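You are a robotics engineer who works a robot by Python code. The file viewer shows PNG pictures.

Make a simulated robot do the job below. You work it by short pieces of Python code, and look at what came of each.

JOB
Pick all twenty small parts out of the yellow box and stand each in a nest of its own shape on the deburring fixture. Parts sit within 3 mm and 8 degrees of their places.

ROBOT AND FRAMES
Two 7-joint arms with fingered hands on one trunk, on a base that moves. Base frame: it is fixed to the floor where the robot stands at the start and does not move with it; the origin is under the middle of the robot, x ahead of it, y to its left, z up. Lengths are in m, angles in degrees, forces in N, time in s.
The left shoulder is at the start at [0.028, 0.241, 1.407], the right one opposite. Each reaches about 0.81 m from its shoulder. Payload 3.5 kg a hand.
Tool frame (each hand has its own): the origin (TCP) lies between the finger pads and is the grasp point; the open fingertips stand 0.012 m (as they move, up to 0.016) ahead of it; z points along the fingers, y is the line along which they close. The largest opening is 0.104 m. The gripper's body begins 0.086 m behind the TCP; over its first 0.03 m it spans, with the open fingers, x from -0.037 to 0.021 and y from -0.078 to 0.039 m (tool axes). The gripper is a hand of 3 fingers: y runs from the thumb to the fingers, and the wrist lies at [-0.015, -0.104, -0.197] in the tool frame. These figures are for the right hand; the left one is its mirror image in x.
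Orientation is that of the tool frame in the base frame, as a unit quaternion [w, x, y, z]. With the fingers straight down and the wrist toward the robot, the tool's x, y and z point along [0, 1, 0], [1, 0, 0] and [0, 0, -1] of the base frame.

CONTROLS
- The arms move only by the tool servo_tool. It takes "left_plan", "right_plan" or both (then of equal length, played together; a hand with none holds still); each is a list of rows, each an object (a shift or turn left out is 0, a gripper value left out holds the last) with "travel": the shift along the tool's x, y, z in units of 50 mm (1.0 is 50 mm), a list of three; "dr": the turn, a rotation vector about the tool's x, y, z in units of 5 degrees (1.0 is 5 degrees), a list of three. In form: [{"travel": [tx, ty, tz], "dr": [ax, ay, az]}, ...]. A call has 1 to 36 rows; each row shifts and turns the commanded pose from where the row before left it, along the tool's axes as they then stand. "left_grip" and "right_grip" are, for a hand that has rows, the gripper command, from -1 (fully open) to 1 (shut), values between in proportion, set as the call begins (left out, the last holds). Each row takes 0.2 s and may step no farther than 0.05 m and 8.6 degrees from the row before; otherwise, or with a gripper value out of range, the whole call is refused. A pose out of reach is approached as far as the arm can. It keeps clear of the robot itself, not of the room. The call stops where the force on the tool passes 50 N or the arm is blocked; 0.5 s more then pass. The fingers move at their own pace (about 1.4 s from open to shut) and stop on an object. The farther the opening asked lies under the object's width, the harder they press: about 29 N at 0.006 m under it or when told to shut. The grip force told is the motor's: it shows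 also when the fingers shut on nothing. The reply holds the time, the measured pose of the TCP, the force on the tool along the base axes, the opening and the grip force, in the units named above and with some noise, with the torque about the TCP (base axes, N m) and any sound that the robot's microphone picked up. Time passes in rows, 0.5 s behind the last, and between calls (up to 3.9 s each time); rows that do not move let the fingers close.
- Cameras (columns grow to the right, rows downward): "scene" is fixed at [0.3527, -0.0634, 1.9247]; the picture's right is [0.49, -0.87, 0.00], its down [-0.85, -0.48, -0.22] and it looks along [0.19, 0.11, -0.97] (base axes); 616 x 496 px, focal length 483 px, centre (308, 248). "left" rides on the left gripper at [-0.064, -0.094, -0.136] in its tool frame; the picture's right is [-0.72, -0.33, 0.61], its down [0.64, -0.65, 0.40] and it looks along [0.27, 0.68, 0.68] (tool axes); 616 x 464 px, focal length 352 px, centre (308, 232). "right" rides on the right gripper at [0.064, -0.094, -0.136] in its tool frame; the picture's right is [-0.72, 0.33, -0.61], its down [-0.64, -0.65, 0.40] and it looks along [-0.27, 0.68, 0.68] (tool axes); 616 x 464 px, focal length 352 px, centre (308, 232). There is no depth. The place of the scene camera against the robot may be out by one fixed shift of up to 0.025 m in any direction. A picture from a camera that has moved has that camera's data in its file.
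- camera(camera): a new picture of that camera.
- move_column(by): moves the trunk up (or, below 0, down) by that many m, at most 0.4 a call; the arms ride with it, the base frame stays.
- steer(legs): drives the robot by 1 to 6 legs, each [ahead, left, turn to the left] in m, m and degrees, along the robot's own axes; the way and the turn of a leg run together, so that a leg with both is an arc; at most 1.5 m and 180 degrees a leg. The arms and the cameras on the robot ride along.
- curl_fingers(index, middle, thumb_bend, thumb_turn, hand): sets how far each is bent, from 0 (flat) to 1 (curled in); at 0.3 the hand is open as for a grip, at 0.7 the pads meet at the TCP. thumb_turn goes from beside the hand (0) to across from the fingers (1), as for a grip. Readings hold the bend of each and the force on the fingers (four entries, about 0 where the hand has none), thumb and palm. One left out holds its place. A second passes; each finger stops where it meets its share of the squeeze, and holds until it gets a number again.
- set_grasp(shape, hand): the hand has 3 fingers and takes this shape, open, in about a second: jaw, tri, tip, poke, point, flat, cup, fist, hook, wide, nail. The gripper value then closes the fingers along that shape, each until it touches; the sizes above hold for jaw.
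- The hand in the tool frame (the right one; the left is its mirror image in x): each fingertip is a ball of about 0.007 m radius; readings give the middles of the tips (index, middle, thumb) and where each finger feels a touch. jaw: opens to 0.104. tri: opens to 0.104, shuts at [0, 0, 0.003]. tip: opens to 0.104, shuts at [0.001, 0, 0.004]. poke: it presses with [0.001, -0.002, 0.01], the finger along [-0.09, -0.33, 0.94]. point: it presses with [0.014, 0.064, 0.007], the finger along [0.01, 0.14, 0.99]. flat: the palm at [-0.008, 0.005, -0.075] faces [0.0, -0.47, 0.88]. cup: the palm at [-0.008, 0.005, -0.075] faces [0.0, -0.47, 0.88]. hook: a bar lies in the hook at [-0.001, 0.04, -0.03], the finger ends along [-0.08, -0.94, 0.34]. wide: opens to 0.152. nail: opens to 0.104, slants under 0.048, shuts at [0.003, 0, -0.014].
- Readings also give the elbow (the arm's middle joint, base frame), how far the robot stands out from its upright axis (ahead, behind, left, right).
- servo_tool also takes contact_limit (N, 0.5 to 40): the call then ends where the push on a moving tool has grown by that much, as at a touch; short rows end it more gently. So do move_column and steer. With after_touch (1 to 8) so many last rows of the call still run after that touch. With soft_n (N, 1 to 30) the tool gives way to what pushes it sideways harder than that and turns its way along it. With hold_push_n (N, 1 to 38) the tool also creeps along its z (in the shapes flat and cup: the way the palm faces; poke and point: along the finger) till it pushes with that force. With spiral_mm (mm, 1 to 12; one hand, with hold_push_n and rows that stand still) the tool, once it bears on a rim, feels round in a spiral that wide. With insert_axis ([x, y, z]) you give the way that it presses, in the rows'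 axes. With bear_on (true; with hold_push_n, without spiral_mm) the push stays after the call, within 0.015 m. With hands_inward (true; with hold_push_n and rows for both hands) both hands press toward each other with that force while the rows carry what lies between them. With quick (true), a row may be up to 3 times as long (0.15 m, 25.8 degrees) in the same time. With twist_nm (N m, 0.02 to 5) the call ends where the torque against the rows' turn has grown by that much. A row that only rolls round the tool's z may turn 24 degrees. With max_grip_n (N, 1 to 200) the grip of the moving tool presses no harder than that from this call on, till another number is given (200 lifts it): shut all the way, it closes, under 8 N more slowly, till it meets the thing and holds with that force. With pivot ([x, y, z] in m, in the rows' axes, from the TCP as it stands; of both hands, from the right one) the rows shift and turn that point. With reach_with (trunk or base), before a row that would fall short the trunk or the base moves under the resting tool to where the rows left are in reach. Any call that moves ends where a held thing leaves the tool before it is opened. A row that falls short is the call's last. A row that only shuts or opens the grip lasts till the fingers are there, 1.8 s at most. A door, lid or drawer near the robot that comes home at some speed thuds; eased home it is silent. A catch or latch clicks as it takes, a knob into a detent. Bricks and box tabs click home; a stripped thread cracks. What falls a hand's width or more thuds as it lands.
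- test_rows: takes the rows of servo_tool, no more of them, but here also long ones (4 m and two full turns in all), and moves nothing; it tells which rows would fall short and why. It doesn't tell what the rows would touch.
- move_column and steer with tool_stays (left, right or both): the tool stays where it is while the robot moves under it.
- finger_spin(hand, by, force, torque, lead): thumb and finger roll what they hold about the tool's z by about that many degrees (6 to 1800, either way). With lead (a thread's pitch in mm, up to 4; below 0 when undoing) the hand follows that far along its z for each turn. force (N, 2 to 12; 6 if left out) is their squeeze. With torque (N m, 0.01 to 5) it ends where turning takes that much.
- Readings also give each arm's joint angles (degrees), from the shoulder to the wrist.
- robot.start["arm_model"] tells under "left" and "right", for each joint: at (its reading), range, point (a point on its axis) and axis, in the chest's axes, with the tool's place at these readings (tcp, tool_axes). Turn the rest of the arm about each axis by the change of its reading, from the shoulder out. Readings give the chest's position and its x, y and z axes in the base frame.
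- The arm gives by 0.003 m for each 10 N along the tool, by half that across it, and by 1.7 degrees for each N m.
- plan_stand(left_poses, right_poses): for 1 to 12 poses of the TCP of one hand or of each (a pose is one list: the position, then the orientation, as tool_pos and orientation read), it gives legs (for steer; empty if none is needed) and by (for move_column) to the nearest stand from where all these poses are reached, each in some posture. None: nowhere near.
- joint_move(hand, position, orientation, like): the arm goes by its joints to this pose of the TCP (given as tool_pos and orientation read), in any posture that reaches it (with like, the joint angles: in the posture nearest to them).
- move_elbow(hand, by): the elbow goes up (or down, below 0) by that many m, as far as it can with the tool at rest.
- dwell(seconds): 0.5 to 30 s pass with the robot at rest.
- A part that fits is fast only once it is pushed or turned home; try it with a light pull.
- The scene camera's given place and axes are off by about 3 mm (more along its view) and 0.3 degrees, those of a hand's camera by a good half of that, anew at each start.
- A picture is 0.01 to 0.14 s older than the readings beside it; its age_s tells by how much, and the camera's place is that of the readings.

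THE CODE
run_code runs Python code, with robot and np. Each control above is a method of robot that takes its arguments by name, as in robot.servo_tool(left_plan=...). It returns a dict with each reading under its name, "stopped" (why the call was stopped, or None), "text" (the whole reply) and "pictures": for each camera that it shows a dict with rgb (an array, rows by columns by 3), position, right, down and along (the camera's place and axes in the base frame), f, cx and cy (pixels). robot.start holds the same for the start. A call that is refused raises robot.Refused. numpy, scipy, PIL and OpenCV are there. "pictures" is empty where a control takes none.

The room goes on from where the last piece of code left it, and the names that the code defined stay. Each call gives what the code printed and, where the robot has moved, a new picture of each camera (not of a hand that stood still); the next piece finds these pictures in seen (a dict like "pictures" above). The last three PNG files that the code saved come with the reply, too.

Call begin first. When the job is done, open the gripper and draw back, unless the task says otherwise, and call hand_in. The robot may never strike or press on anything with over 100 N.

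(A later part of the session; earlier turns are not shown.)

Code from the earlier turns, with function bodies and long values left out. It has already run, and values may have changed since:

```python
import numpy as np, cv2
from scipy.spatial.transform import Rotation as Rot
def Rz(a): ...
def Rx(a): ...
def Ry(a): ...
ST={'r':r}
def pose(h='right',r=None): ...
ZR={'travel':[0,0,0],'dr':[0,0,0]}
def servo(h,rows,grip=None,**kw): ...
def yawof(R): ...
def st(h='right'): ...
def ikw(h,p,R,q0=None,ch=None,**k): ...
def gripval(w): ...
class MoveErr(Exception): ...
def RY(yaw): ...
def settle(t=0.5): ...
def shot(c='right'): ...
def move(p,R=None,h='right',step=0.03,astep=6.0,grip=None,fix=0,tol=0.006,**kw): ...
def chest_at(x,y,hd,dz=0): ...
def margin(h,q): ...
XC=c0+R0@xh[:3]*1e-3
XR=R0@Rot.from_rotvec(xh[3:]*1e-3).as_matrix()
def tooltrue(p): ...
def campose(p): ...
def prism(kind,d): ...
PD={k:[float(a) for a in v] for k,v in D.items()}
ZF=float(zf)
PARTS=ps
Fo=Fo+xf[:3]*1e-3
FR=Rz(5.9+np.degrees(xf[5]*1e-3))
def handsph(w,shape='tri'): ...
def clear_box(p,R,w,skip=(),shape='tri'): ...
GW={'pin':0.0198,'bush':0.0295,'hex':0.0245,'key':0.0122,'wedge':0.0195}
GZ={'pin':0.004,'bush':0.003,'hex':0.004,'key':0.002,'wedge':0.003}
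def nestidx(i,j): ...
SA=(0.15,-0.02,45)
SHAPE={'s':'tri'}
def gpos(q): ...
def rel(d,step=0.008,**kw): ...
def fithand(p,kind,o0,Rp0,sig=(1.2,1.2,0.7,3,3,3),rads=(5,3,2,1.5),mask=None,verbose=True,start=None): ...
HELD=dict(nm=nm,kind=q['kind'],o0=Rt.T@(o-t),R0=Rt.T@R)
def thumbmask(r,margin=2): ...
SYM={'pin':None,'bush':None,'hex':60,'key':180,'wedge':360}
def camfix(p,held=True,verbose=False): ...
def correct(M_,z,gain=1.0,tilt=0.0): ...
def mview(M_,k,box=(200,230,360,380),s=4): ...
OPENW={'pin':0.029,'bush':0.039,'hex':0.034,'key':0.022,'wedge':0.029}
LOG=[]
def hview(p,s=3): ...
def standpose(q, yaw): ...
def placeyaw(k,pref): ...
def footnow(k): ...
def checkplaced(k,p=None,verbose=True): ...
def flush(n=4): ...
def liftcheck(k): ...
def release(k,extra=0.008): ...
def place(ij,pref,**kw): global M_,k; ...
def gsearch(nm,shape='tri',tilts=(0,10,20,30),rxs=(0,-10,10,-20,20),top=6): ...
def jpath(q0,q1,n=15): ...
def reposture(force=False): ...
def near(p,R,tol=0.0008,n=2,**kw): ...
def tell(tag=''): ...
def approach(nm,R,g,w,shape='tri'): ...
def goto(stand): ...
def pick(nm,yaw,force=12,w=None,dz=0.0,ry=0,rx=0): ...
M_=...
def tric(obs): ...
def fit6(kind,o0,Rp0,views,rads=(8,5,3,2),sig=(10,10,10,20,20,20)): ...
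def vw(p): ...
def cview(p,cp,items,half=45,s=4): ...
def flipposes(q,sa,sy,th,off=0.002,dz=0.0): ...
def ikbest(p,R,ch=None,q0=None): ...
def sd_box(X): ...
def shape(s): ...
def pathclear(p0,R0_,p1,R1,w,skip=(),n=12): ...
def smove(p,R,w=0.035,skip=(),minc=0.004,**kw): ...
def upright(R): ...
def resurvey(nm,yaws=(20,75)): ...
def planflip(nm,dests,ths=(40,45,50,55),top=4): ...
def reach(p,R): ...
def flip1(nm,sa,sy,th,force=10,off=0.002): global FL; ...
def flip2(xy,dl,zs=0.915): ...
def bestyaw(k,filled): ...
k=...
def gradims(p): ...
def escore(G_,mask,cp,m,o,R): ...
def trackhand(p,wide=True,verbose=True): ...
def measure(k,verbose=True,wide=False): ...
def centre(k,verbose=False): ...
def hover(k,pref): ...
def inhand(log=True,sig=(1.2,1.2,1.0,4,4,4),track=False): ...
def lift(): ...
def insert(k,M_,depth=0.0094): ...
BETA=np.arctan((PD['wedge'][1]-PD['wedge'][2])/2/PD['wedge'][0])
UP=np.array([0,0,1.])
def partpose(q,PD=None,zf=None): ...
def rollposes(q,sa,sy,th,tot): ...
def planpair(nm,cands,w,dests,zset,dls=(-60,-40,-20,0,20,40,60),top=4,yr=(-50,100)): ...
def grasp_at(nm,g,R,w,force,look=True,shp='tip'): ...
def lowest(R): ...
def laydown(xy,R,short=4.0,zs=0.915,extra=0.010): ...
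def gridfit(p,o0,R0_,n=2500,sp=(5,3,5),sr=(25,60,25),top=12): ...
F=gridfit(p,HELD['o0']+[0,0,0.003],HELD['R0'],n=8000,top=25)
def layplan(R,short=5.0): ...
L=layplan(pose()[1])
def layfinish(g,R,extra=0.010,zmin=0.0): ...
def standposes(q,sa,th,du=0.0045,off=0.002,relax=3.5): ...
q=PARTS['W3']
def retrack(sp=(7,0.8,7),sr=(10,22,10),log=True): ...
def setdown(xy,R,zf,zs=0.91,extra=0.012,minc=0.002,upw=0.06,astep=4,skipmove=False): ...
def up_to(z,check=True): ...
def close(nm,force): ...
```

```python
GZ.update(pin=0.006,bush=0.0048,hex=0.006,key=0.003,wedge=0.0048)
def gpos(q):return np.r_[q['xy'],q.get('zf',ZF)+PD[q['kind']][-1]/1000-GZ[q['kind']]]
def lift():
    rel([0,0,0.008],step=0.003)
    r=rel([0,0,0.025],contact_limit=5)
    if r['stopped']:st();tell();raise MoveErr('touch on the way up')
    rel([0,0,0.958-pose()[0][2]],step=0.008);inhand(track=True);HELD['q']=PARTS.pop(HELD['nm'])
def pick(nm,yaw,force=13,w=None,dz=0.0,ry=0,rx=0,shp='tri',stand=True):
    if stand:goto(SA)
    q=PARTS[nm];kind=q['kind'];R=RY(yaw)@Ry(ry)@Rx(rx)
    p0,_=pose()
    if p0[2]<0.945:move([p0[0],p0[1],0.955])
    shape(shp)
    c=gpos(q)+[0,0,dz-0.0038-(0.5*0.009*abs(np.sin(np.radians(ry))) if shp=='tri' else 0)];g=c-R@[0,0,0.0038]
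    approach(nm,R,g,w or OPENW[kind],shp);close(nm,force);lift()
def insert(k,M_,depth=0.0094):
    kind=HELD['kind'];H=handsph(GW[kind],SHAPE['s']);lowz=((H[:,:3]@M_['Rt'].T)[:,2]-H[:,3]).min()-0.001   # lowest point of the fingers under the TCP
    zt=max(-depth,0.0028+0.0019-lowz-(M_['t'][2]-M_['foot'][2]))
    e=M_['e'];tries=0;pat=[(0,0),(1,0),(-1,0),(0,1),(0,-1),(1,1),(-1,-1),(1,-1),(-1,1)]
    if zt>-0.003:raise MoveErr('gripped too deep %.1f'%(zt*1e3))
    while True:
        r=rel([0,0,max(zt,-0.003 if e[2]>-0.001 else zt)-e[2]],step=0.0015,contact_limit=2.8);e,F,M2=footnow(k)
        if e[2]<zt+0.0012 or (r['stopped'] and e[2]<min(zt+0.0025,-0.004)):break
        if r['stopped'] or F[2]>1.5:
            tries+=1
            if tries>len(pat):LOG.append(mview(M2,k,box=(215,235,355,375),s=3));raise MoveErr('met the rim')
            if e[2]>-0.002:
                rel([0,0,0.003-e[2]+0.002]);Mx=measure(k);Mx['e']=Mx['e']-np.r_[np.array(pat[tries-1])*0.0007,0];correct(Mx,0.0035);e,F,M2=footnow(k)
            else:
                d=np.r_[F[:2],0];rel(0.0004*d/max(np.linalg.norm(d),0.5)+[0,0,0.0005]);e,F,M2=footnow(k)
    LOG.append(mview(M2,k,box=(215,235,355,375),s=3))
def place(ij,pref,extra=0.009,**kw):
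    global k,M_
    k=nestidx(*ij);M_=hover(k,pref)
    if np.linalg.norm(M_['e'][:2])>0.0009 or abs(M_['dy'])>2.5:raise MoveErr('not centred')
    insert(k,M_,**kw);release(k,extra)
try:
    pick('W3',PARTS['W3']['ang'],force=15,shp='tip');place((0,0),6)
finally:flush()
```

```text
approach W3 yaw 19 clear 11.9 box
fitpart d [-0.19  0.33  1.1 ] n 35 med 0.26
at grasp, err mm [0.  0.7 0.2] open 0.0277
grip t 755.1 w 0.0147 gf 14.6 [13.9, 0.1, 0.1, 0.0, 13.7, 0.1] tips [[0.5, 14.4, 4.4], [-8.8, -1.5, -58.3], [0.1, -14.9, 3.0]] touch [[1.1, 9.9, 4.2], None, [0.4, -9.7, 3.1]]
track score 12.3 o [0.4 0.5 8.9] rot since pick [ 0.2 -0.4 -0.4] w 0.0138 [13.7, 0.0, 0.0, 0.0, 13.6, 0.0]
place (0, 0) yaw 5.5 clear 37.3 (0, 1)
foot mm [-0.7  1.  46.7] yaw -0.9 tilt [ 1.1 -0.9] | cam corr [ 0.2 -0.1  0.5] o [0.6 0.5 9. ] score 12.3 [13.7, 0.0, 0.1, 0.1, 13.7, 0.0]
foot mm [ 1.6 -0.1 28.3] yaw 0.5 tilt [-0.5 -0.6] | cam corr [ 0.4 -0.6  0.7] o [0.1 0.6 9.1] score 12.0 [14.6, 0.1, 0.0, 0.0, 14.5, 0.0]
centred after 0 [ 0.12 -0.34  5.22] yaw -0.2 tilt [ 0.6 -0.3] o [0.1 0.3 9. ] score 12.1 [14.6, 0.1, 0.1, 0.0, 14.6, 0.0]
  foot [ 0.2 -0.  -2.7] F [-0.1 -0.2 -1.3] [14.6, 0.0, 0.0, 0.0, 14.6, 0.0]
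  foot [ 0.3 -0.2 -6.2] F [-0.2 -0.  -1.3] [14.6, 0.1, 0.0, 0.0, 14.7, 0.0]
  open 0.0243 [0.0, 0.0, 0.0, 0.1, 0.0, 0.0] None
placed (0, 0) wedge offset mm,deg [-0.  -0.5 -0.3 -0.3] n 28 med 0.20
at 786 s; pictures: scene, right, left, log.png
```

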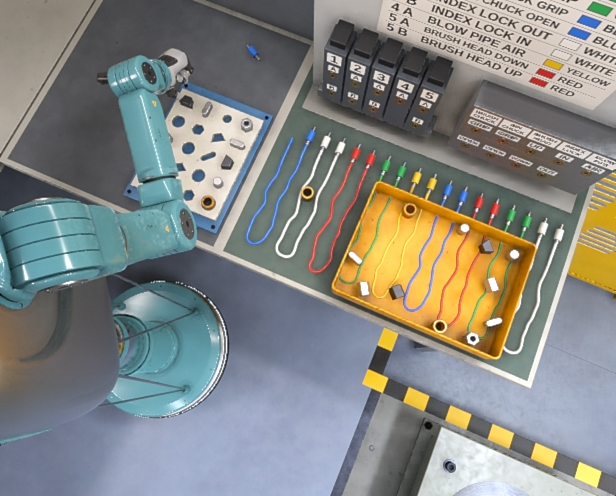

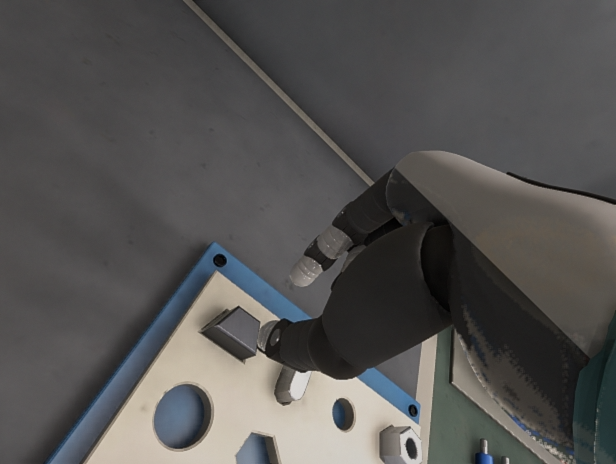

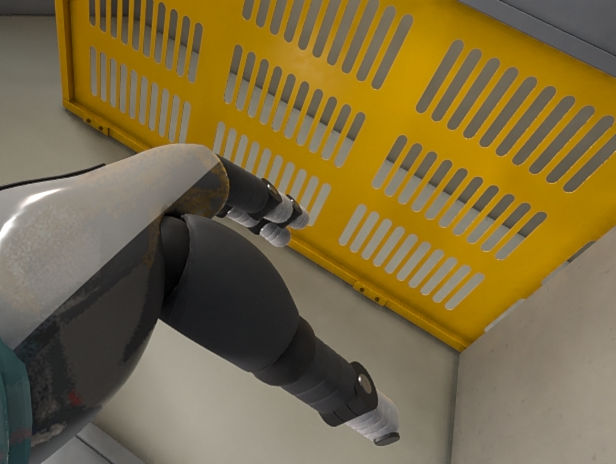

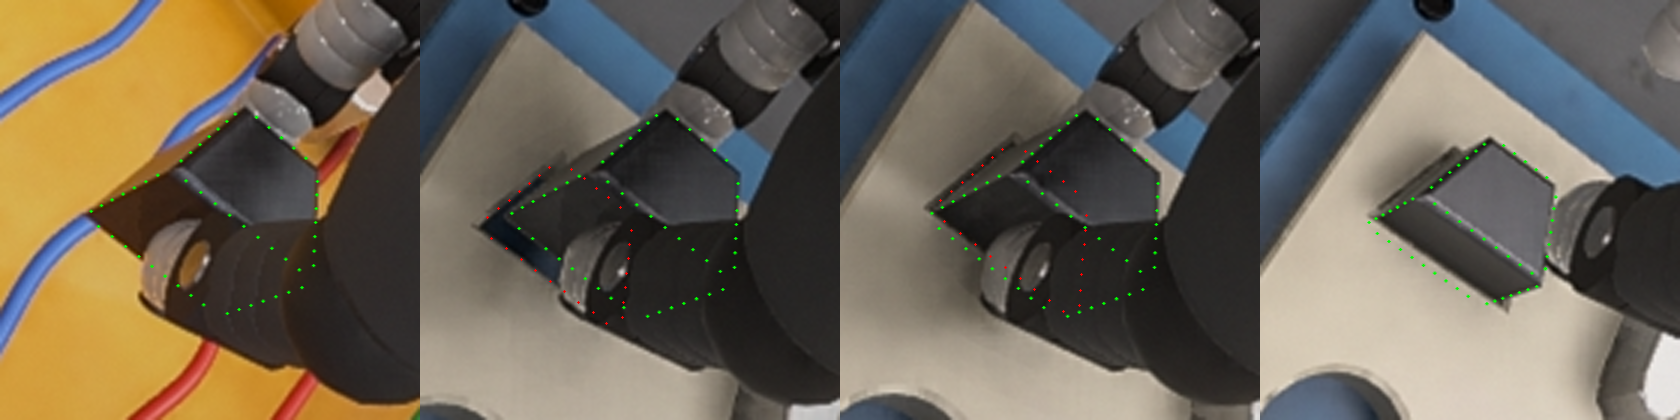

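```python
try:
    reposture();pick('K1',PARTS['K1']['ang']-90,force=14,shp='tip',ry=13,w=0.021);place((2,2),51)
finally:flush()
def gs(nm,shape,w,ys,rys,rxs=(0,),top=6):
    q=PARTS[nm];out=[]
    for y in ys:
        for ry in rys:
            for rx in rxs:
                R=RY(y)@Ry(ry)@Rx(rx);c=gpos(q)+[0,0,-0.0038-(0.5*0.009*abs(np.sin(np.radians(ry))) if shape=='tri' else 0)];g=c-R@[0,0,0.0038]
                cl=clear_box(g,R,w,(nm,),shape);out.append((min(cl[0],0.006)*1e3-abs(ry)*0.03-abs(rx)*0.15,round(float(y)),ry,rx,round(float(cl[0])*1e3,1),cl[1],g,R))
    out.sort(key=lambda x:-x[0])
    for o in out[:top]:
        s_,q_=ikbest(o[6],o[7],chest_at(*SA,0.047));print(nm,shape,o[1:6],'ik %.0f'%s_,np.round(q_))
gs('K4','tip',0.02,[44],range(-45,1,5),(0,4,8))
gs('W1','tip',0.027,[134.5,-45.5],range(-30,31,5),(0,))
gs('H1','tip',0.031,[67.5,7.5,127.5,-52.5],range(-45,46,5),(-8,-4,0,4,8))
```

```text
approach K1 yaw -15 clear 6.6 box
fitpart d [-0.63 -0.81 -1.94] n 21 med 0.26
at grasp, err mm [ 0.4 -0.2 -0.8] open 0.0223
grip t 804.1 w 0.0095 gf 13.9 [12.7, 0.0, 0.1, 0.0, 12.7, 0.0] tips [[1.1, 9.9, 3.9], [-8.3, -2.4, -57.8], [-0.3, -12.1, 1.6]] touch [[0.9, 5.9, 3.8], None, [-0.2, -6.5, 3.4]]
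track score 11.1 o [ 0.8 -0.6 10.1] rot since pick [0.4 1.1 0.5] w 0.0095 [12.2, 0.0, 0.0, 0.0, 12.1, 0.1]
place (2, 2) yaw 50.9 clear 12.9 (2, 3)
foot mm [-1.  -4.1 45.3] yaw -5.4 tilt [0.6 3.2] | cam corr [-0.1  0.4  0. ] o [ 0.9 -2.8 10.3] score 11.3 [12.5, 0.0, 0.1, 0.1, 12.5, 0.1]
foot mm [ 0.2  0.5 27.6] yaw 3.7 tilt [0.3 3.7] | cam corr [-0.3  0.1  0.3] o [ 1.  -2.3 10.2] score 10.1 [12.5, 0.0, 0.0, 0.1, 12.5, 0.0]
centred after 5 [0.04 0.33 5.65] yaw -0.1 tilt [0.2 0.8] o [ 0.7 -3.  10.3] score 9.9 [12.6, 0.1, 0.0, 0.1, 12.6, 0.0]
STOPPED: stopped in row 5 (right hand): the force on the tool changed by as much as was asked; the commanded pose now lies on the row's line, as far along as the tool got
  foot [-0.3 -0.2  1.5] F [-0.7 -1.1  0.4] [12.8, 0.0, 0.1, 0.1, 14.0, 0.0]
foot mm [-0.6 -0.1  5.3] yaw -1.2 tilt [0.3 0.9] | cam corr [ 0.5 -0.7 -0. ] o [ 0.9 -3.2 10.4] score 10.7 [13.1, 0.0, 0.1, 0.0, 13.1, 0.1]
  foot [0.4 0.1 3.1] F [ 0.2  0.  -1. ] [13.0, 0.1, 0.1, 0.0, 13.1, 0.0]
STOPPED: stopped in row 4 (right hand): the force on the tool changed by as much as was asked; the commanded pose now lies on the row's line, as far along as the tool got
  foot [0.2 0.2 2.5] F [-0.6 -0.4  0. ] [13.2, 0.0, 0.1, 0.1, 13.7, 0.0]
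foot mm [0.2 0.1 4.1] yaw -0.2 tilt [0.1 1.4] | cam corr [ 0.1 -0.9 -0. ] o [ 0.9 -3.1 10.4] score 10.6 [13.1, 0.1, 0.0, 0.1, 13.2, 0.1]
  foot [0.3 0.1 4.2] F [-0.2 -0.  -1. ] [13.2, 0.0, 0.0, 0.0, 13.2, 0.0]
STOPPED: stopped in row 4 (right hand): the force on the tool changed by as much as was asked; the commanded pose now lies on the row's line, as far along as the tool got
  foot [0.1 0.1 2.2] F [-0.9 -0.4  0.4] [12.8, 0.0, 0.0, 0.1, 13.8, 0.1]
foot mm [0.4 0.8 5. ] yaw 4.6 tilt [ 0.2 -0.5] | cam corr [ 0.9 -0.5  0.4] o [ 0.8 -2.7 10.4] score 10.1 [13.3, 0.1, 0.1, 0.1, 13.1, 0.0]
  foot [ 0.  -0.2  3.6] F [-0.2 -0.2 -0.8] [13.2, 0.0, 0.0, 0.0, 13.2, 0.0]
  foot [-0.8 -0.5 -3.3] F [-1.  -0.5 -1. ] [13.2, 0.1, 0.0, 0.1, 13.4, 0.0]
  foot [-0.3 -0.4 -5.9] F [-0.8 -0.9 -0.5] [12.6, 0.0, 0.0, 0.0, 14.1, 0.0]
  open 0.0196 [0.0, 0.0, 0.0, 0.0, 0.1, 0.0] None
placed (2, 2) key offset mm,deg [ 0.1 -0.8 -0.9  0.5] n 26 med 0.32
K4 tip (44, -30, 4, 4.4, 'box') ik 23 [-40.   0.  56. 102.  54. -37. -75.]
K4 tip (44, -35, 8, 5.1, 'box') ik 23 [-43.   1.  49. 105.  37. -31. -58.]
K4 tip (44, -30, 8, 5.0, 'box') ik 25 [-40.   2.  54. 104.  44. -39. -64.]
K4 tip (44, -25, 8, 4.8, 'box') ik 25 [-38.   3.  57. 103.  49. -46. -66.]
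K4 tip (44, -40, 8, 5.3, 'box') ik 25 [-18.  84. -74. 105. -37. -68. 109.]
K4 tip (44, -45, 8, 5.4, 'box') ik 25 [-20.  81. -72. 105. -35. -73. 104.]
W1 tip (134, -5, 0, 6.2, 'box') ik -33 [  30.   57.  -29.   10.  102.  -94. -158.]
W1 tip (134, -10, 0, 8.6, 'box') ik -32 [  14.   58.   -6.   24.   98.  -93. -156.]
W1 tip (134, -15, 0, 10.7, 'box') ik -27 [  10.   57.    1.   24.   97.  -93. -160.]
W1 tip (-46, 15, 0, 7.5, 'box') ik 25 [-21.  20.  38.  93.   2. -55.  71.]
W1 tip (134, -20, 0, 11.9, 'box') ik -25 [   3.   56.   11.   28.   97.  -91. -162.]
W1 tip (-46, 20, 0, 10.0, 'box') ik 25 [-22.  18.  41.  93.   4. -49.  70.]
H1 tip (68, 35, 8, 4.2, 'box') ik 25 [-34.  50.  23.  47. 111. -86. -85.]
H1 tip (68, 30, 8, 3.9, 'box') ik 25 [-39.  45.  32.  57. 105. -83. -83.]
H1 tip (68, 25, 8, 3.7, 'box') ik 25 [-41.  39.  39.  65.  98. -81. -81.]
H1 tip (68, 20, 0, 2.3, 'box') ik 25 [-41.  33.  48.  66.  98. -82. -87.]
H1 tip (68, 20, 4, 2.9, 'box') ik 25 [-41.  33.  48.  69.  93. -82. -83.]
H1 tip (68, 20, 8, 3.5, 'box') ik 24 [-42.  33.  46.  72.  91. -81. -80.]
at 852 s; pictures: scene, right, left, log.png
```

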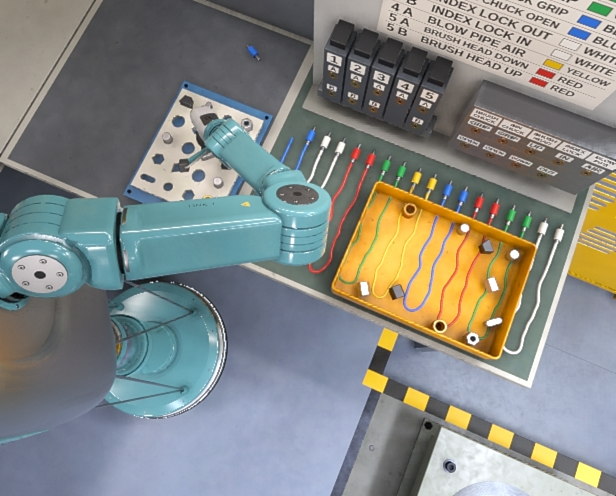

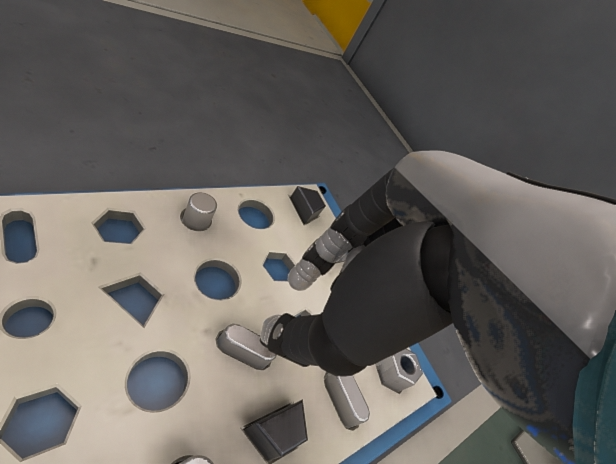

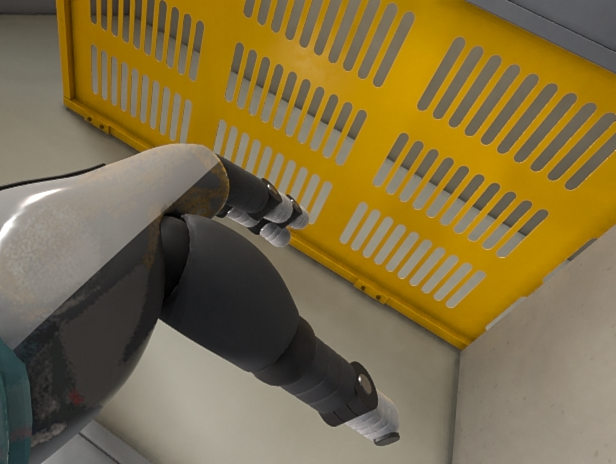

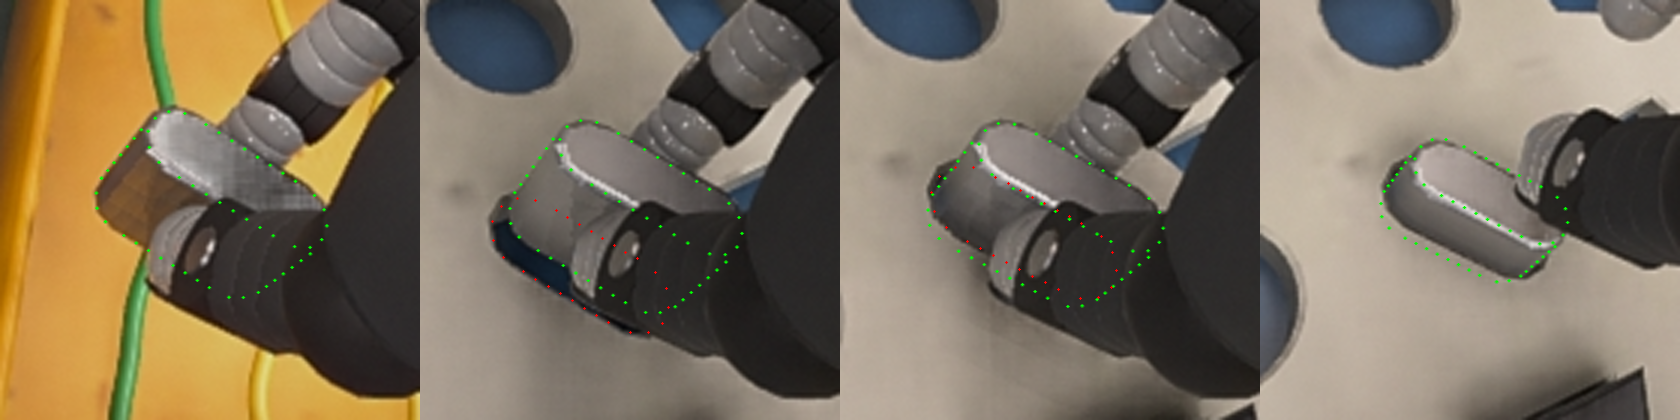

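```python
def trackhand(p,wide=True,verbose=True):
    kind=HELD['kind'];m=prism(kind,PD[kind]);G_=gradims(p);mask=thumbmask(p['r']);cp=(XC,XR);o1,R1=HELD['o'],HELD['R']
    flat=SHAPE['s']=='tip' and SYM[kind] is not None;ax=HELD['R0'][:,2];ex=np.cross([0,1,0],ax);ex/=np.linalg.norm(ex)
    C=[]
    for dx in (np.arange(-6,6.1,1) if wide else (-2,-1,0,1,2)):
        for dy in (np.arange(-3,3.1,1) if wide else (-1,0,1)):
            for a in ((np.arange(-24,25,6) if wide else (-6,0,6)) if (SYM[kind] and not flat) else (0,)):
                for dz in ((-4,-2,0,2,4) if wide else (0,)):
                    o=o1+1e-3*(dx*ex+[0,dy,0]+dz*ax);R=(HELD['R0'] if flat and wide else R1)@Rz(a);C.append((escore(G_,mask,cp,m,o,R)-0.25*abs(dz),o,R))
    C.sort(key=lambda c:-c[0]);F=[]
    for s_,o,R in [(0,o1,R1)]+C[:6]:
        Rp=HELD['R0'] if flat else Rot.from_rotvec(np.cross(R[:,2],ax)).as_matrix()@R
        op=o+ax*((HELD['o0']-o)@ax)
        o2,R2_=fithand(p,kind,op,Rp,sig=(1.6,1.6,0.7,2.0,3,1.0) if flat else (1.6,1.6,0.7,3,3,6),rads=(3,2,1.5),mask=mask,verbose=False,start=(o,R))
        dr=np.degrees(Rot.from_matrix(R2_@HELD['R0'].T).as_rotvec())
        F.append((escore(G_,mask,cp,m,o2,R2_),o2,R2_,0.1*(dr[2]**2+dr[0]**2/3) if flat else 0))
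    best=max(range(len(F)),key=lambda i:F[i][0]-F[i][3]+(0.4 if i==0 else 0));s_,o,R,_=F[best]
    if verbose:print('track score %.1f'%s_,'o',np.round(o*1e3,1),'rot since pick',np.round(np.degrees(Rot.from_matrix(R@HELD['R0'].T).as_rotvec()),1),'w',p['r']['right_width'],p['r']['right_finger forces'])
    HELD['o'],HELD['R'],HELD['score']=o,R,s_
try:
    reposture();pick('K4',PARTS['K4']['ang']+90,force=14,shp='tip',ry=-30,rx=3,w=0.02)
    k=nestidx(4,0);M_=hover(k,6);st()
finally:flush()
```

```text
reposture [-27.7, 47.8, 20.7, 131.9, 40.4, -67.8, 20.3]
approach K4 yaw 43 clear 4.3 box
fitpart d [ 1.24 -0.53 -1.66] n 52 med 0.32
at grasp, err mm [-1.3  0.5 -0.7] open 0.0211
grip t 874.2 w 0.0083 gf 13.9 [12.9, 0.0, 0.1, 0.0, 12.9, 0.0] tips [[1.3, 9.8, 4.0], [-7.6, -2.0, -58.2], [-0.4, -11.8, 2.3]] touch [[0.7, 6.1, 4.1], None, [0.5, -6.9, 2.4]]
track score 12.1 o [ 2.3 -0.8  9.2] rot since pick [ 1.3  1.2 -0.4] w 0.0082 [12.8, 0.0, 0.0, 0.1, 12.7, 0.0]
place (4, 0) yaw 4.5 clear 56.6 (2, 0)
foot mm [-0.6 -0.7 45.9] yaw -0.5 tilt [ 0.8 -0.3] | cam corr [-0.1 -0.   0.4] o [ 2.4 -1.   9.4] score 12.0 [12.8, 0.1, 0.0, 0.0, 12.8, 0.1]
foot mm [-0.2 -0.2 27.7] yaw -0.0 tilt [ 0.8 -0.2] | cam corr [ 0.5  1.7 -0. ] o [ 2.4 -0.9  9.4] score 12.0 [12.8, 0.0, 0.0, 0.1, 12.8, 0.0]
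centred after 0 [0.17 0.21 5.02] yaw -0.2 tilt [ 1.1 -0.6] o [ 2.7 -1.1  9.3] score 10.9 [12.8, 0.1, 0.1, 0.0, 12.8, 0.0]
right t 898.2 p [0.533  0.4497 0.898 ] yaw 5.0 z [ 0.0254 -0.5107 -0.8594] F [0.2, -0.7, -1.2] w 0.0082 gf 14.6 q [-1.9, -1.4, -20.5, 99.6, -48.6, -98.5, 43.4] base [0.1238, 0.4022, 45.7]
at 898 s; pictures: scene, right, left, log.png
```

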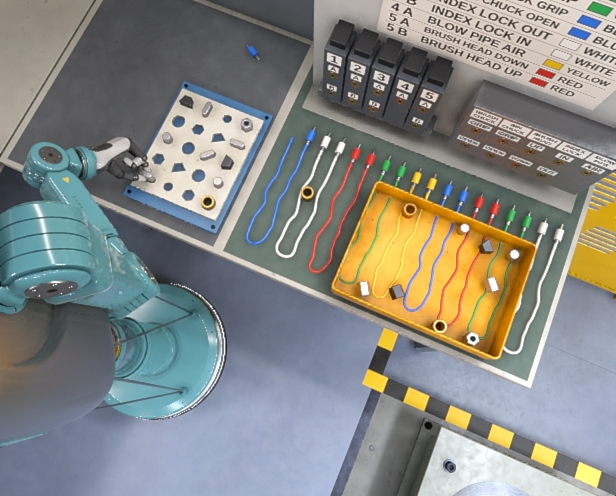

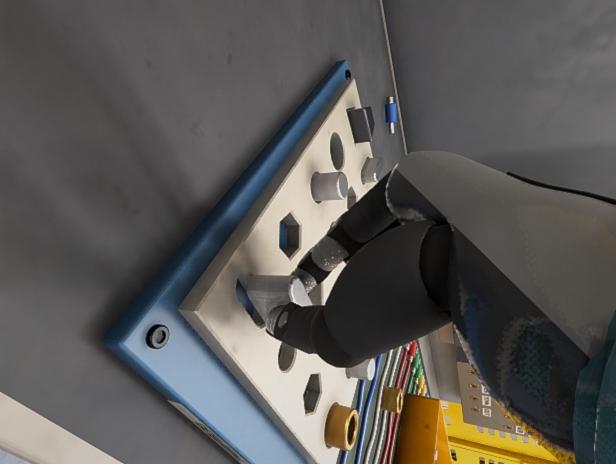

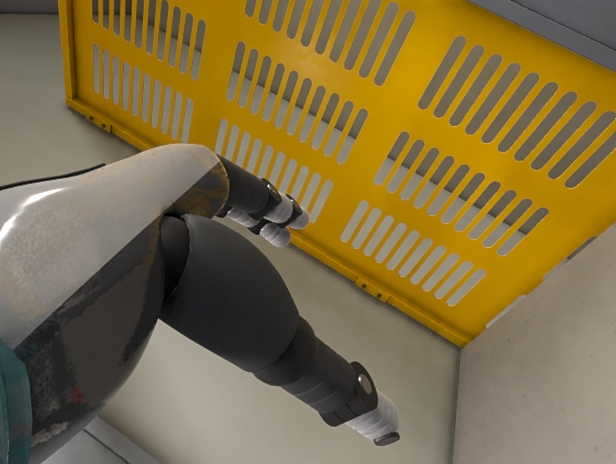

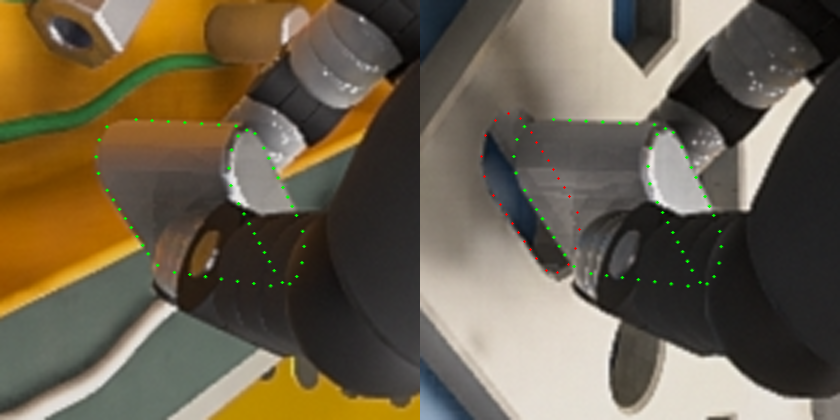

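```python
try:
    c,_=campose(M_['p']);d=FR.T@(c-Fo)-M_['cf'][0];print('reading minus picture',d*1e3,'foot by reading',(M_['e']+d)*1e3)
    Mx=dict(M_,e=M_['e']+d*[0.6,0.6,0]);correct(Mx,0.005);M_=measure(k)
    insert(k,M_);release(k,0.009)
finally:flush()
```

```text
reading minus picture [-0.2619 -1.5961  0.123 ] foot by reading [-0.0904 -1.3903  5.1473]
foot mm [0.4 1.8 5.2] yaw -0.1 tilt [ 1.2 -0.6] | cam corr [-0.   1.4  0.1] o [ 2.8 -1.2  9.2] score 10.8 [12.8, 0.0, 0.0, 0.1, 12.7, 0.1]
  foot [-0.1  1.5 -3.2] F [-0.6 -0.1 -0.9] [12.7, 0.1, 0.1, 0.1, 13.2, 0.0]
  foot [-0.2  1.6 -5.2] F [-0.5  0.1 -0.7] [12.7, 0.0, 0.1, 0.0, 13.3, 0.1]
  open 0.0178 [0.1, 0.1, 0.1, 0.0, 0.0, 0.0] None
placed (4, 0) key offset mm,deg [ 0.1 -0.4 -2.5 -1.4] n 32 med 0.35
at 907 s; pictures: scene, right, log.png
```

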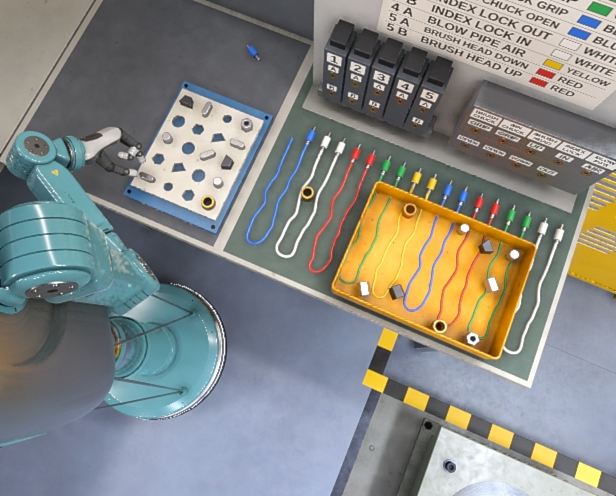

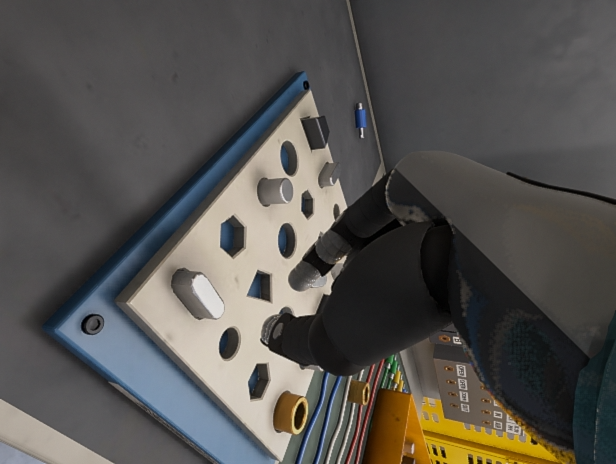

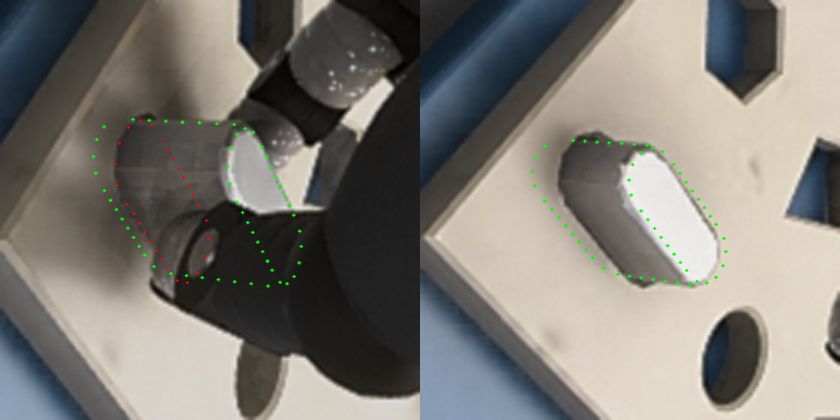

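```python
def shift(nm,yaw,xy,yaw2,force=14,w=None,ry=0,rx=0,dz=0.0,shp='tip'):
    goto(SA);q=PARTS[nm];kind=q['kind'];R=RY(yaw)@Ry(ry)@Rx(rx)
    c=gpos(q)+[0,0,dz-0.0038];g=c-R@[0,0,0.0038]
    grasp_at(nm,g,R,w or OPENW[kind],force,shp=shp);up_to(g[2]+0.012)
    return R
try:
    p,R=pose();move(p+[0.05,-0.04,0.03],RY(20));reposture()
    R=shift('W1',PARTS['W1']['ang']-180,None,None,ry=16,w=0.028,dz=-0.002)
    setdown(np.array([0.66,-0.24]),Rz(-20)@R,ZF,zs=0.885,minc=0.002);resurvey('W1',(30,80))
finally:flush()
```

```text
grasp W1 yaw -45 clear 7.6 box
fitpart d [ 0.79  0.92 -0.01] n 44 med 0.29
err [-1.7 -0.6 -0.2] q [-14.9, 12.7, 45.6, 91.0, -0.4, -53.1, 59.8]
grip t 930.1 w 0.0153 gf 14.1 [12.0, 0.0, 0.0, 0.1, 12.1, 0.1] tips [[1.7, 12.9, 4.3], [-8.3, -3.6, -59.2], [-0.3, -16.2, 3.5]] touch [[1.2, 9.0, 3.6], None, [0.1, -11.1, 3.4]]
retrack score 12.1 moved [-0.3 -0.5  1.2] [ 0.7  2.6 -0.1] w 0.0154 [12.7, 0.1, 0.1, 0.1, 12.7, 0.0]
retrack score 12.6 moved [ 0.1 -0.4 -0.2] [ 0.8 -0.7  0.4] w 0.0154 [12.7, 0.0, 0.0, 0.0, 12.7, 0.1]
lean to take out 2.0
set clear 11.5 box
down to -1.0 F [-0.6, -0.3, 0.0]
open t 940.4 w 0.0294 gf 0.0 [0.1, 0.1, 0.1, 0.1, 0.0, 0.0] tips [[-1.0, 23.7, 4.3], [-9.2, -3.4, -47.7], [-0.1, -23.2, 1.9]] touch []
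fitpart d [-1.29  0.5  -0.75] n 112 med 0.43
W1 {'kind': 'wedge', 'xy': array([ 0.6597, -0.2408]), 'ang': np.float64(113.82980717853123), 'lying': False, 'zf': 0.8520915086519425}
at 950 s; pictures: scene, right, left, log.png
```

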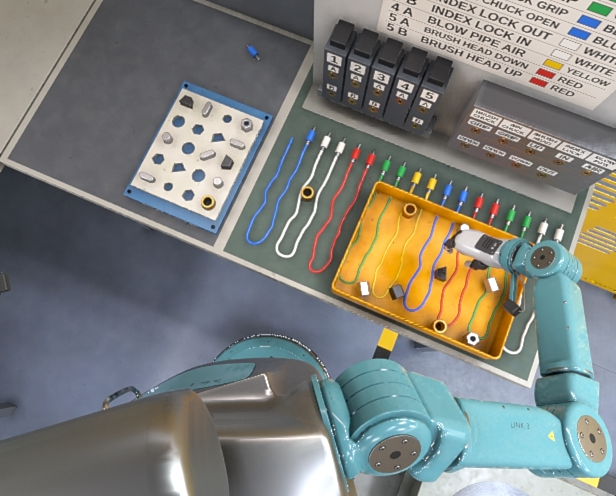

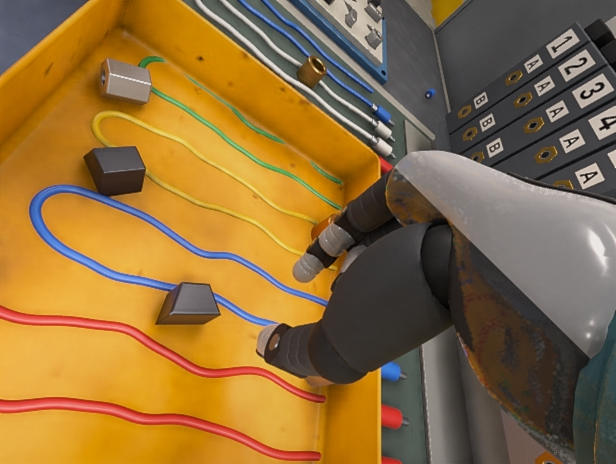

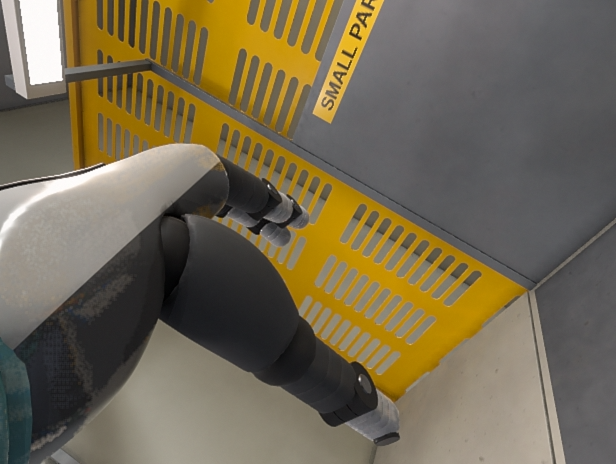

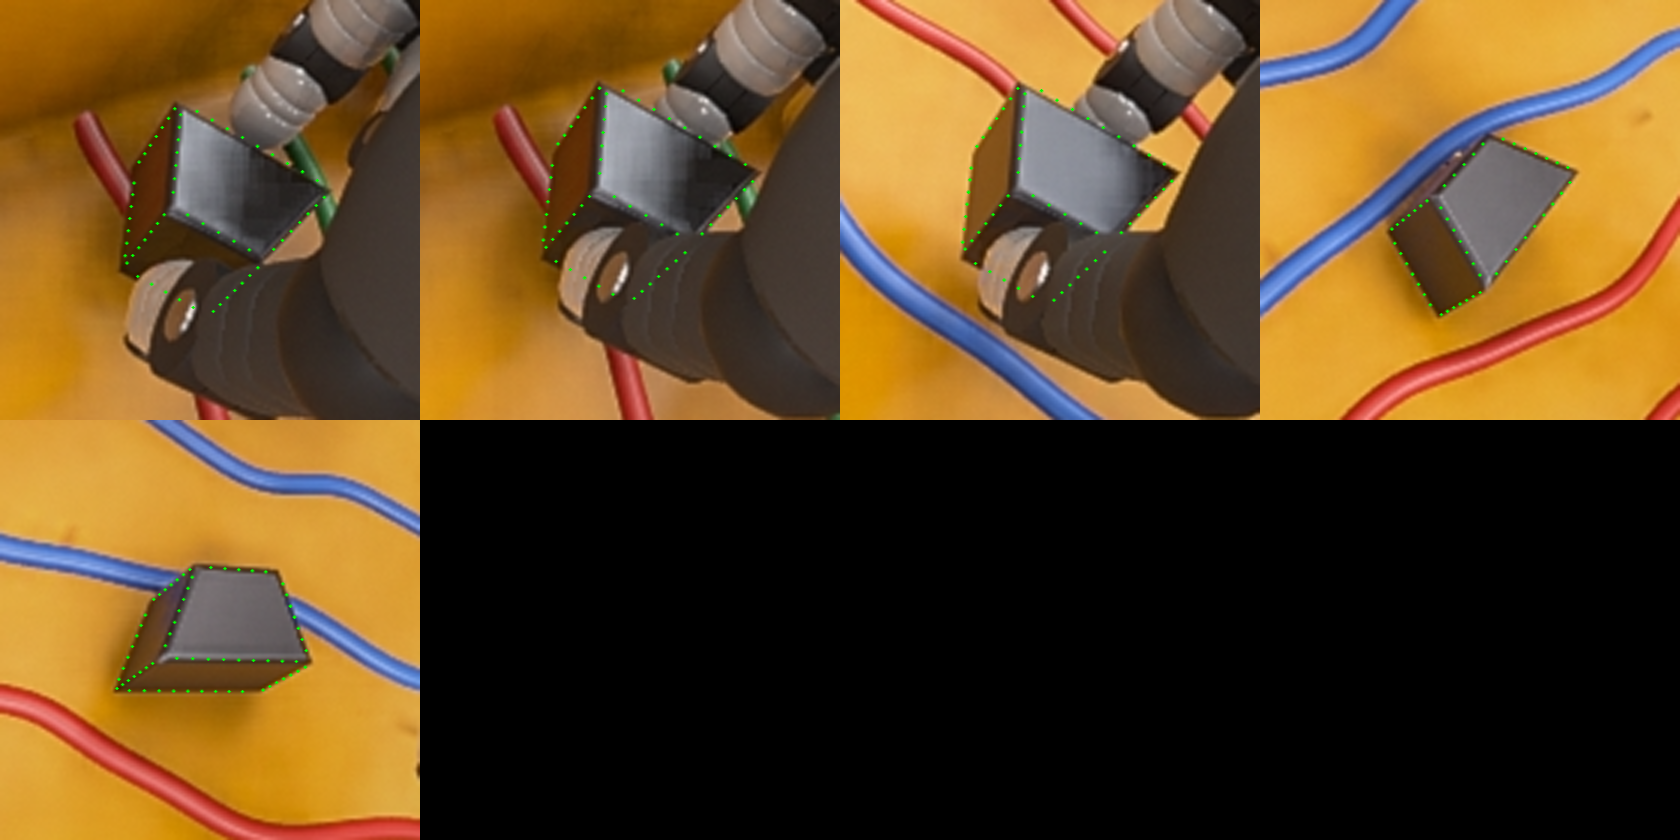

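```python
try:
    reach(gpos(PARTS['W1']),RY(114))
    pick('W1',PARTS['W1']['ang'],force=15,shp='tip');place((1,2),36)
    reposture();goto(SA)
finally:flush()
q=PARTS['W4'];o=planpair('W4',{(sa,sy,th):rollposes(q,sa,sy,th,105) for sa in(1,-1) for sy in(1,-1) for th in(50,55,58)},0.037,[(0.66,-0.27),(0.66,-0.22)],0.0125,top=8)
```

```text
approach W1 yaw 114 clear 11.9 box
fitpart d [-0.38  0.42  1.58] n 35 med 0.31
at grasp, err mm [-0.6  0.1 -0.3] open 0.0293
grip t 963.9 w 0.0155 gf 14.6 [13.9, 0.0, 0.0, 0.0, 13.9, 0.0] tips [[-0.1, 12.2, 4.0], [-9.0, -3.2, -57.8], [0.0, -17.3, 2.3]] touch [[0.3, 8.2, 4.0], None, [0.0, -11.3, 2.8]]
track score 12.3 o [-1.3 -1.2  9. ] rot since pick [ 1.5 -0.5 -0.5] w 0.0155 [14.0, 0.0, 0.0, 0.0, 13.9, 0.1]
place (1, 2) yaw 35.2 clear 7.4 (2, 2)
foot mm [-2.2  1.1 45.6] yaw -0.5 tilt [ 0.1 -2.5] | cam corr [ 0.6 -0.1  0.5] o [ 1.1 -0.9  9.6] score 12.1 [13.8, 0.1, 0.0, 0.0, 13.8, 0.0]
foot mm [ 0.2 -2.1 27.5] yaw -0.1 tilt [-1.  -1.3] | cam corr [ 0.8 -0.4 -0.4] o [-0.9 -1.7  9.1] score 12.4 [13.8, 0.0, 0.0, 0.1, 13.8, 0.0]
centred after 5 [ 0.08 -0.99  5.8 ] yaw 0.3 tilt [0.  2.6] o [-2.1 -2.   8.6] score 12.1 [14.6, 0.0, 0.0, 0.1, 14.6, 0.1]
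Traceback (most recent call last):
  File "code79", line 4, in <module>
    pick('W1',PARTS['W1']['ang'],force=15,shp='tip');place((1,2),36)
                                                     ~~~~~^^^^^^^^^^
  File "code74", line 36, in place
    if np.linalg.norm(M_['e'][:2])>0.0009 or abs(M_['dy'])>2.5:raise MoveErr('not centred')
                                                               ^^^^^^^^^^^^^^^^^^^^^^^^^^^^
MoveErr: not centred
at 993 s; pictures: scene, right, left, log.png
```

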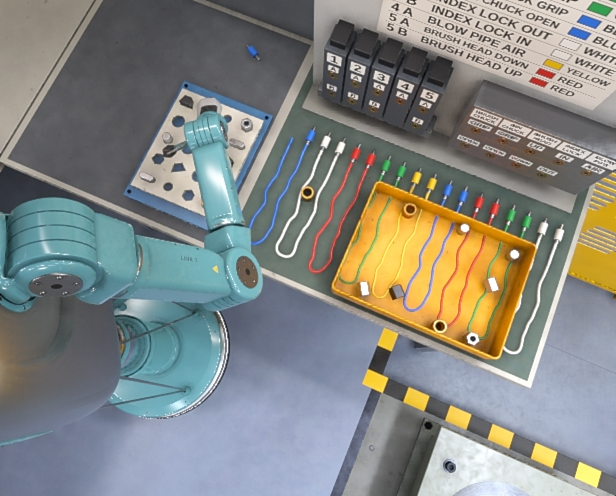

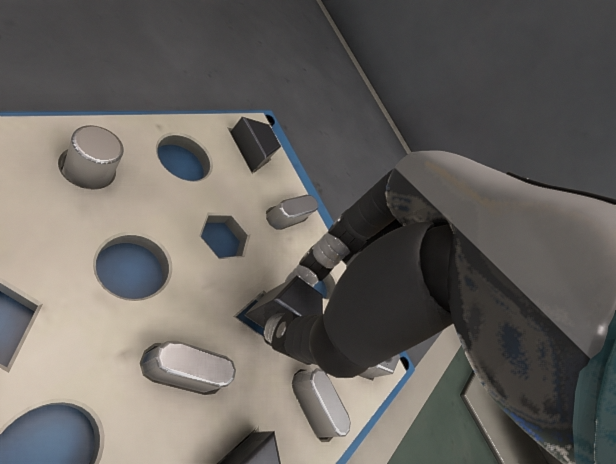

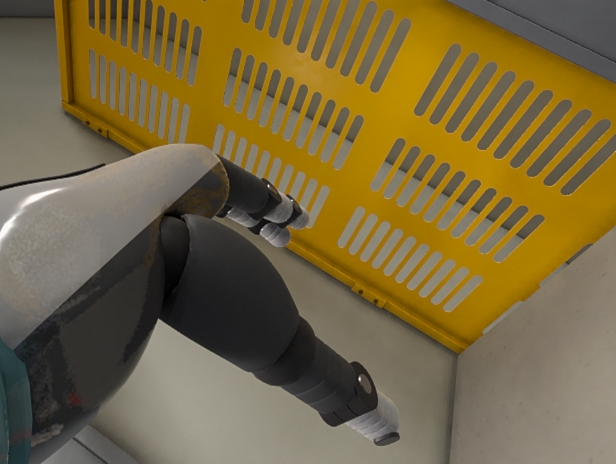

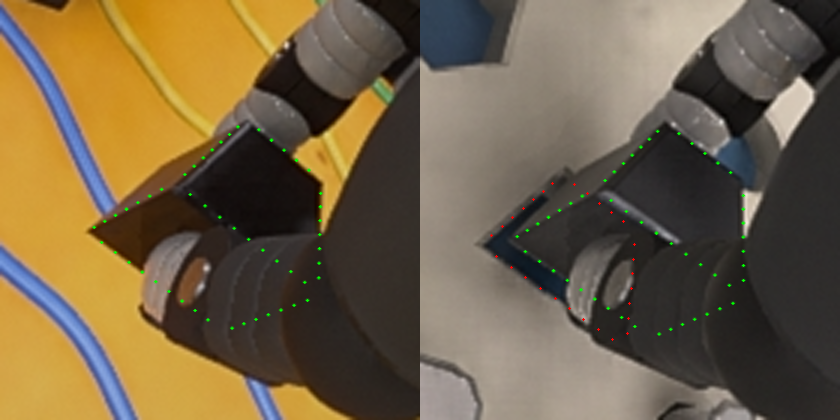

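```python
def place(ij,pref,extra=0.009,**kw):
    global k,M_
    k=nestidx(*ij);M_=hover(k,pref)
    if np.linalg.norm(M_['e'][:2])>0.0008 or abs(M_['dy'])>2.5:M_=centre(k,True)
    if np.linalg.norm(M_['e'][:2])>0.0012 or abs(M_['dy'])>2.5:raise MoveErr('not centred')
    insert(k,M_,**kw);release(k,extra)
try:
    M_=centre(k,True)
    if np.linalg.norm(M_['e'][:2])<0.0012:
        insert(k,M_);release(k,0.009);reposture();goto(SA)
finally:flush()
q=PARTS['W4'];o=planpair('W4',{(sa,sy,th):rollposes(q,sa,sy,th,105) for sa in(1,-1) for sy in(1,-1) for th in(50,55,58)},0.037,[(0.66,-0.27),(0.66,-0.22)],0.0125,top=8)
```

```text
foot mm [ 0.2 -1.   5.8] yaw 0.3 tilt [-0.1  2.6] | cam corr [-0.1 -0.   0.4] o [-2.1 -1.9  8.7] score 12.0 [14.5, 0.0, 0.0, 0.0, 14.6, 0.0]
foot mm [-0.7  1.8  5.1] yaw -0.7 tilt [0.8 1.2] | cam corr [-0.1 -0.7 -0.4] o [-1.  -1.9  8.8] score 12.3 [13.8, 0.1, 0.0, 0.0, 13.7, 0.0]
foot mm [ 0.2 -0.1  5.8] yaw -0.2 tilt [0.7 1.2] | cam corr [0.1 0.2 0.9] o [-0.9 -2.   8.7] score 12.4 [13.8, 0.0, 0.0, 0.1, 13.8, 0.0]
centred after 2 [ 0.16 -0.14  5.83] yaw -0.2 tilt [0.7 1.2] o [-0.9 -2.   8.7] score 12.4 [13.8, 0.0, 0.0, 0.1, 13.8, 0.0]
  foot [ 0.2  0.4 -3. ] F [-0.1 -0.1 -0.7] [13.8, 0.1, 0.0, 0.1, 13.8, 0.0]
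  foot [ 0.   0.5 -6.1] F [-0.1 -0.3 -1.2] [13.8, 0.1, 0.0, 0.0, 13.8, 0.0]
  open 0.0262 [0.0, 0.0, 0.0, 0.1, 0.0, 0.1] None
placed (1, 2) wedge offset mm,deg [-0.9  0.9  0.5  0.1] n 28 med 0.11
W4 80 (-1, 1, 58) (0.66, -0.27) -60 yaw 48->-12 c 3.8 box 5.0 [-18.  36.  18.  48. 118. -82. -59.] [-15.  15.  10.  93. -39. -86.  40.]
W4 80 (-1, 1, 55) (0.66, -0.27) -60 yaw 48->-12 c 3.8 box 5.0 [-21.  36.  19.  54. 117. -78. -58.] [-13.  14.  10.  91. -43. -87.  38.]
W4 80 (-1, 1, 50) (0.66, -0.27) -60 yaw 48->-12 c 3.7 box 5.1 [-26.  35.  21.  62. 116. -72. -56.] [-10.  11.  10.  87. -49. -87.  36.]
W4 78 (-1, 1, 58) (0.66, -0.27) 40 yaw 48->88 c 3.8 box 3.7 [-18.  36.  18.  48. 118. -82. -59.] [ -33.    5.   52.   90.   92.  -51. -147.]
W4 76 (-1, 1, 58) (0.66, -0.22) 0 yaw 48->48 c 3.8 box 5.0 [-18.  36.  18.  48. 118. -82. -59.] [-33.  -2.  27. 107. -19. -21. -22.]
W4 76 (-1, 1, 58) (0.66, -0.27) 0 yaw 48->48 c 3.8 box 5.0 [-18.  36.  18.  48. 118. -82. -59.] [-37.  -0.  33. 104.  -3. -16. -34.]
W4 76 (-1, 1, 55) (0.66, -0.27) 40 yaw 48->88 c 3.8 box 5.0 [-21.  36.  19.  54. 117. -78. -58.] [ -30.    2.   55.   89.   92.  -53. -152.]
W4 73 (-1, 1, 58) (0.66, -0.22) 20 yaw 48->68 c 3.8 box 5.0 [-18.  36.  18.  48. 118. -82. -59.] [-42.  11.  25. 103.  35. -10. -70.]
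at 1010 s; pictures: scene, right, left, log.png
```

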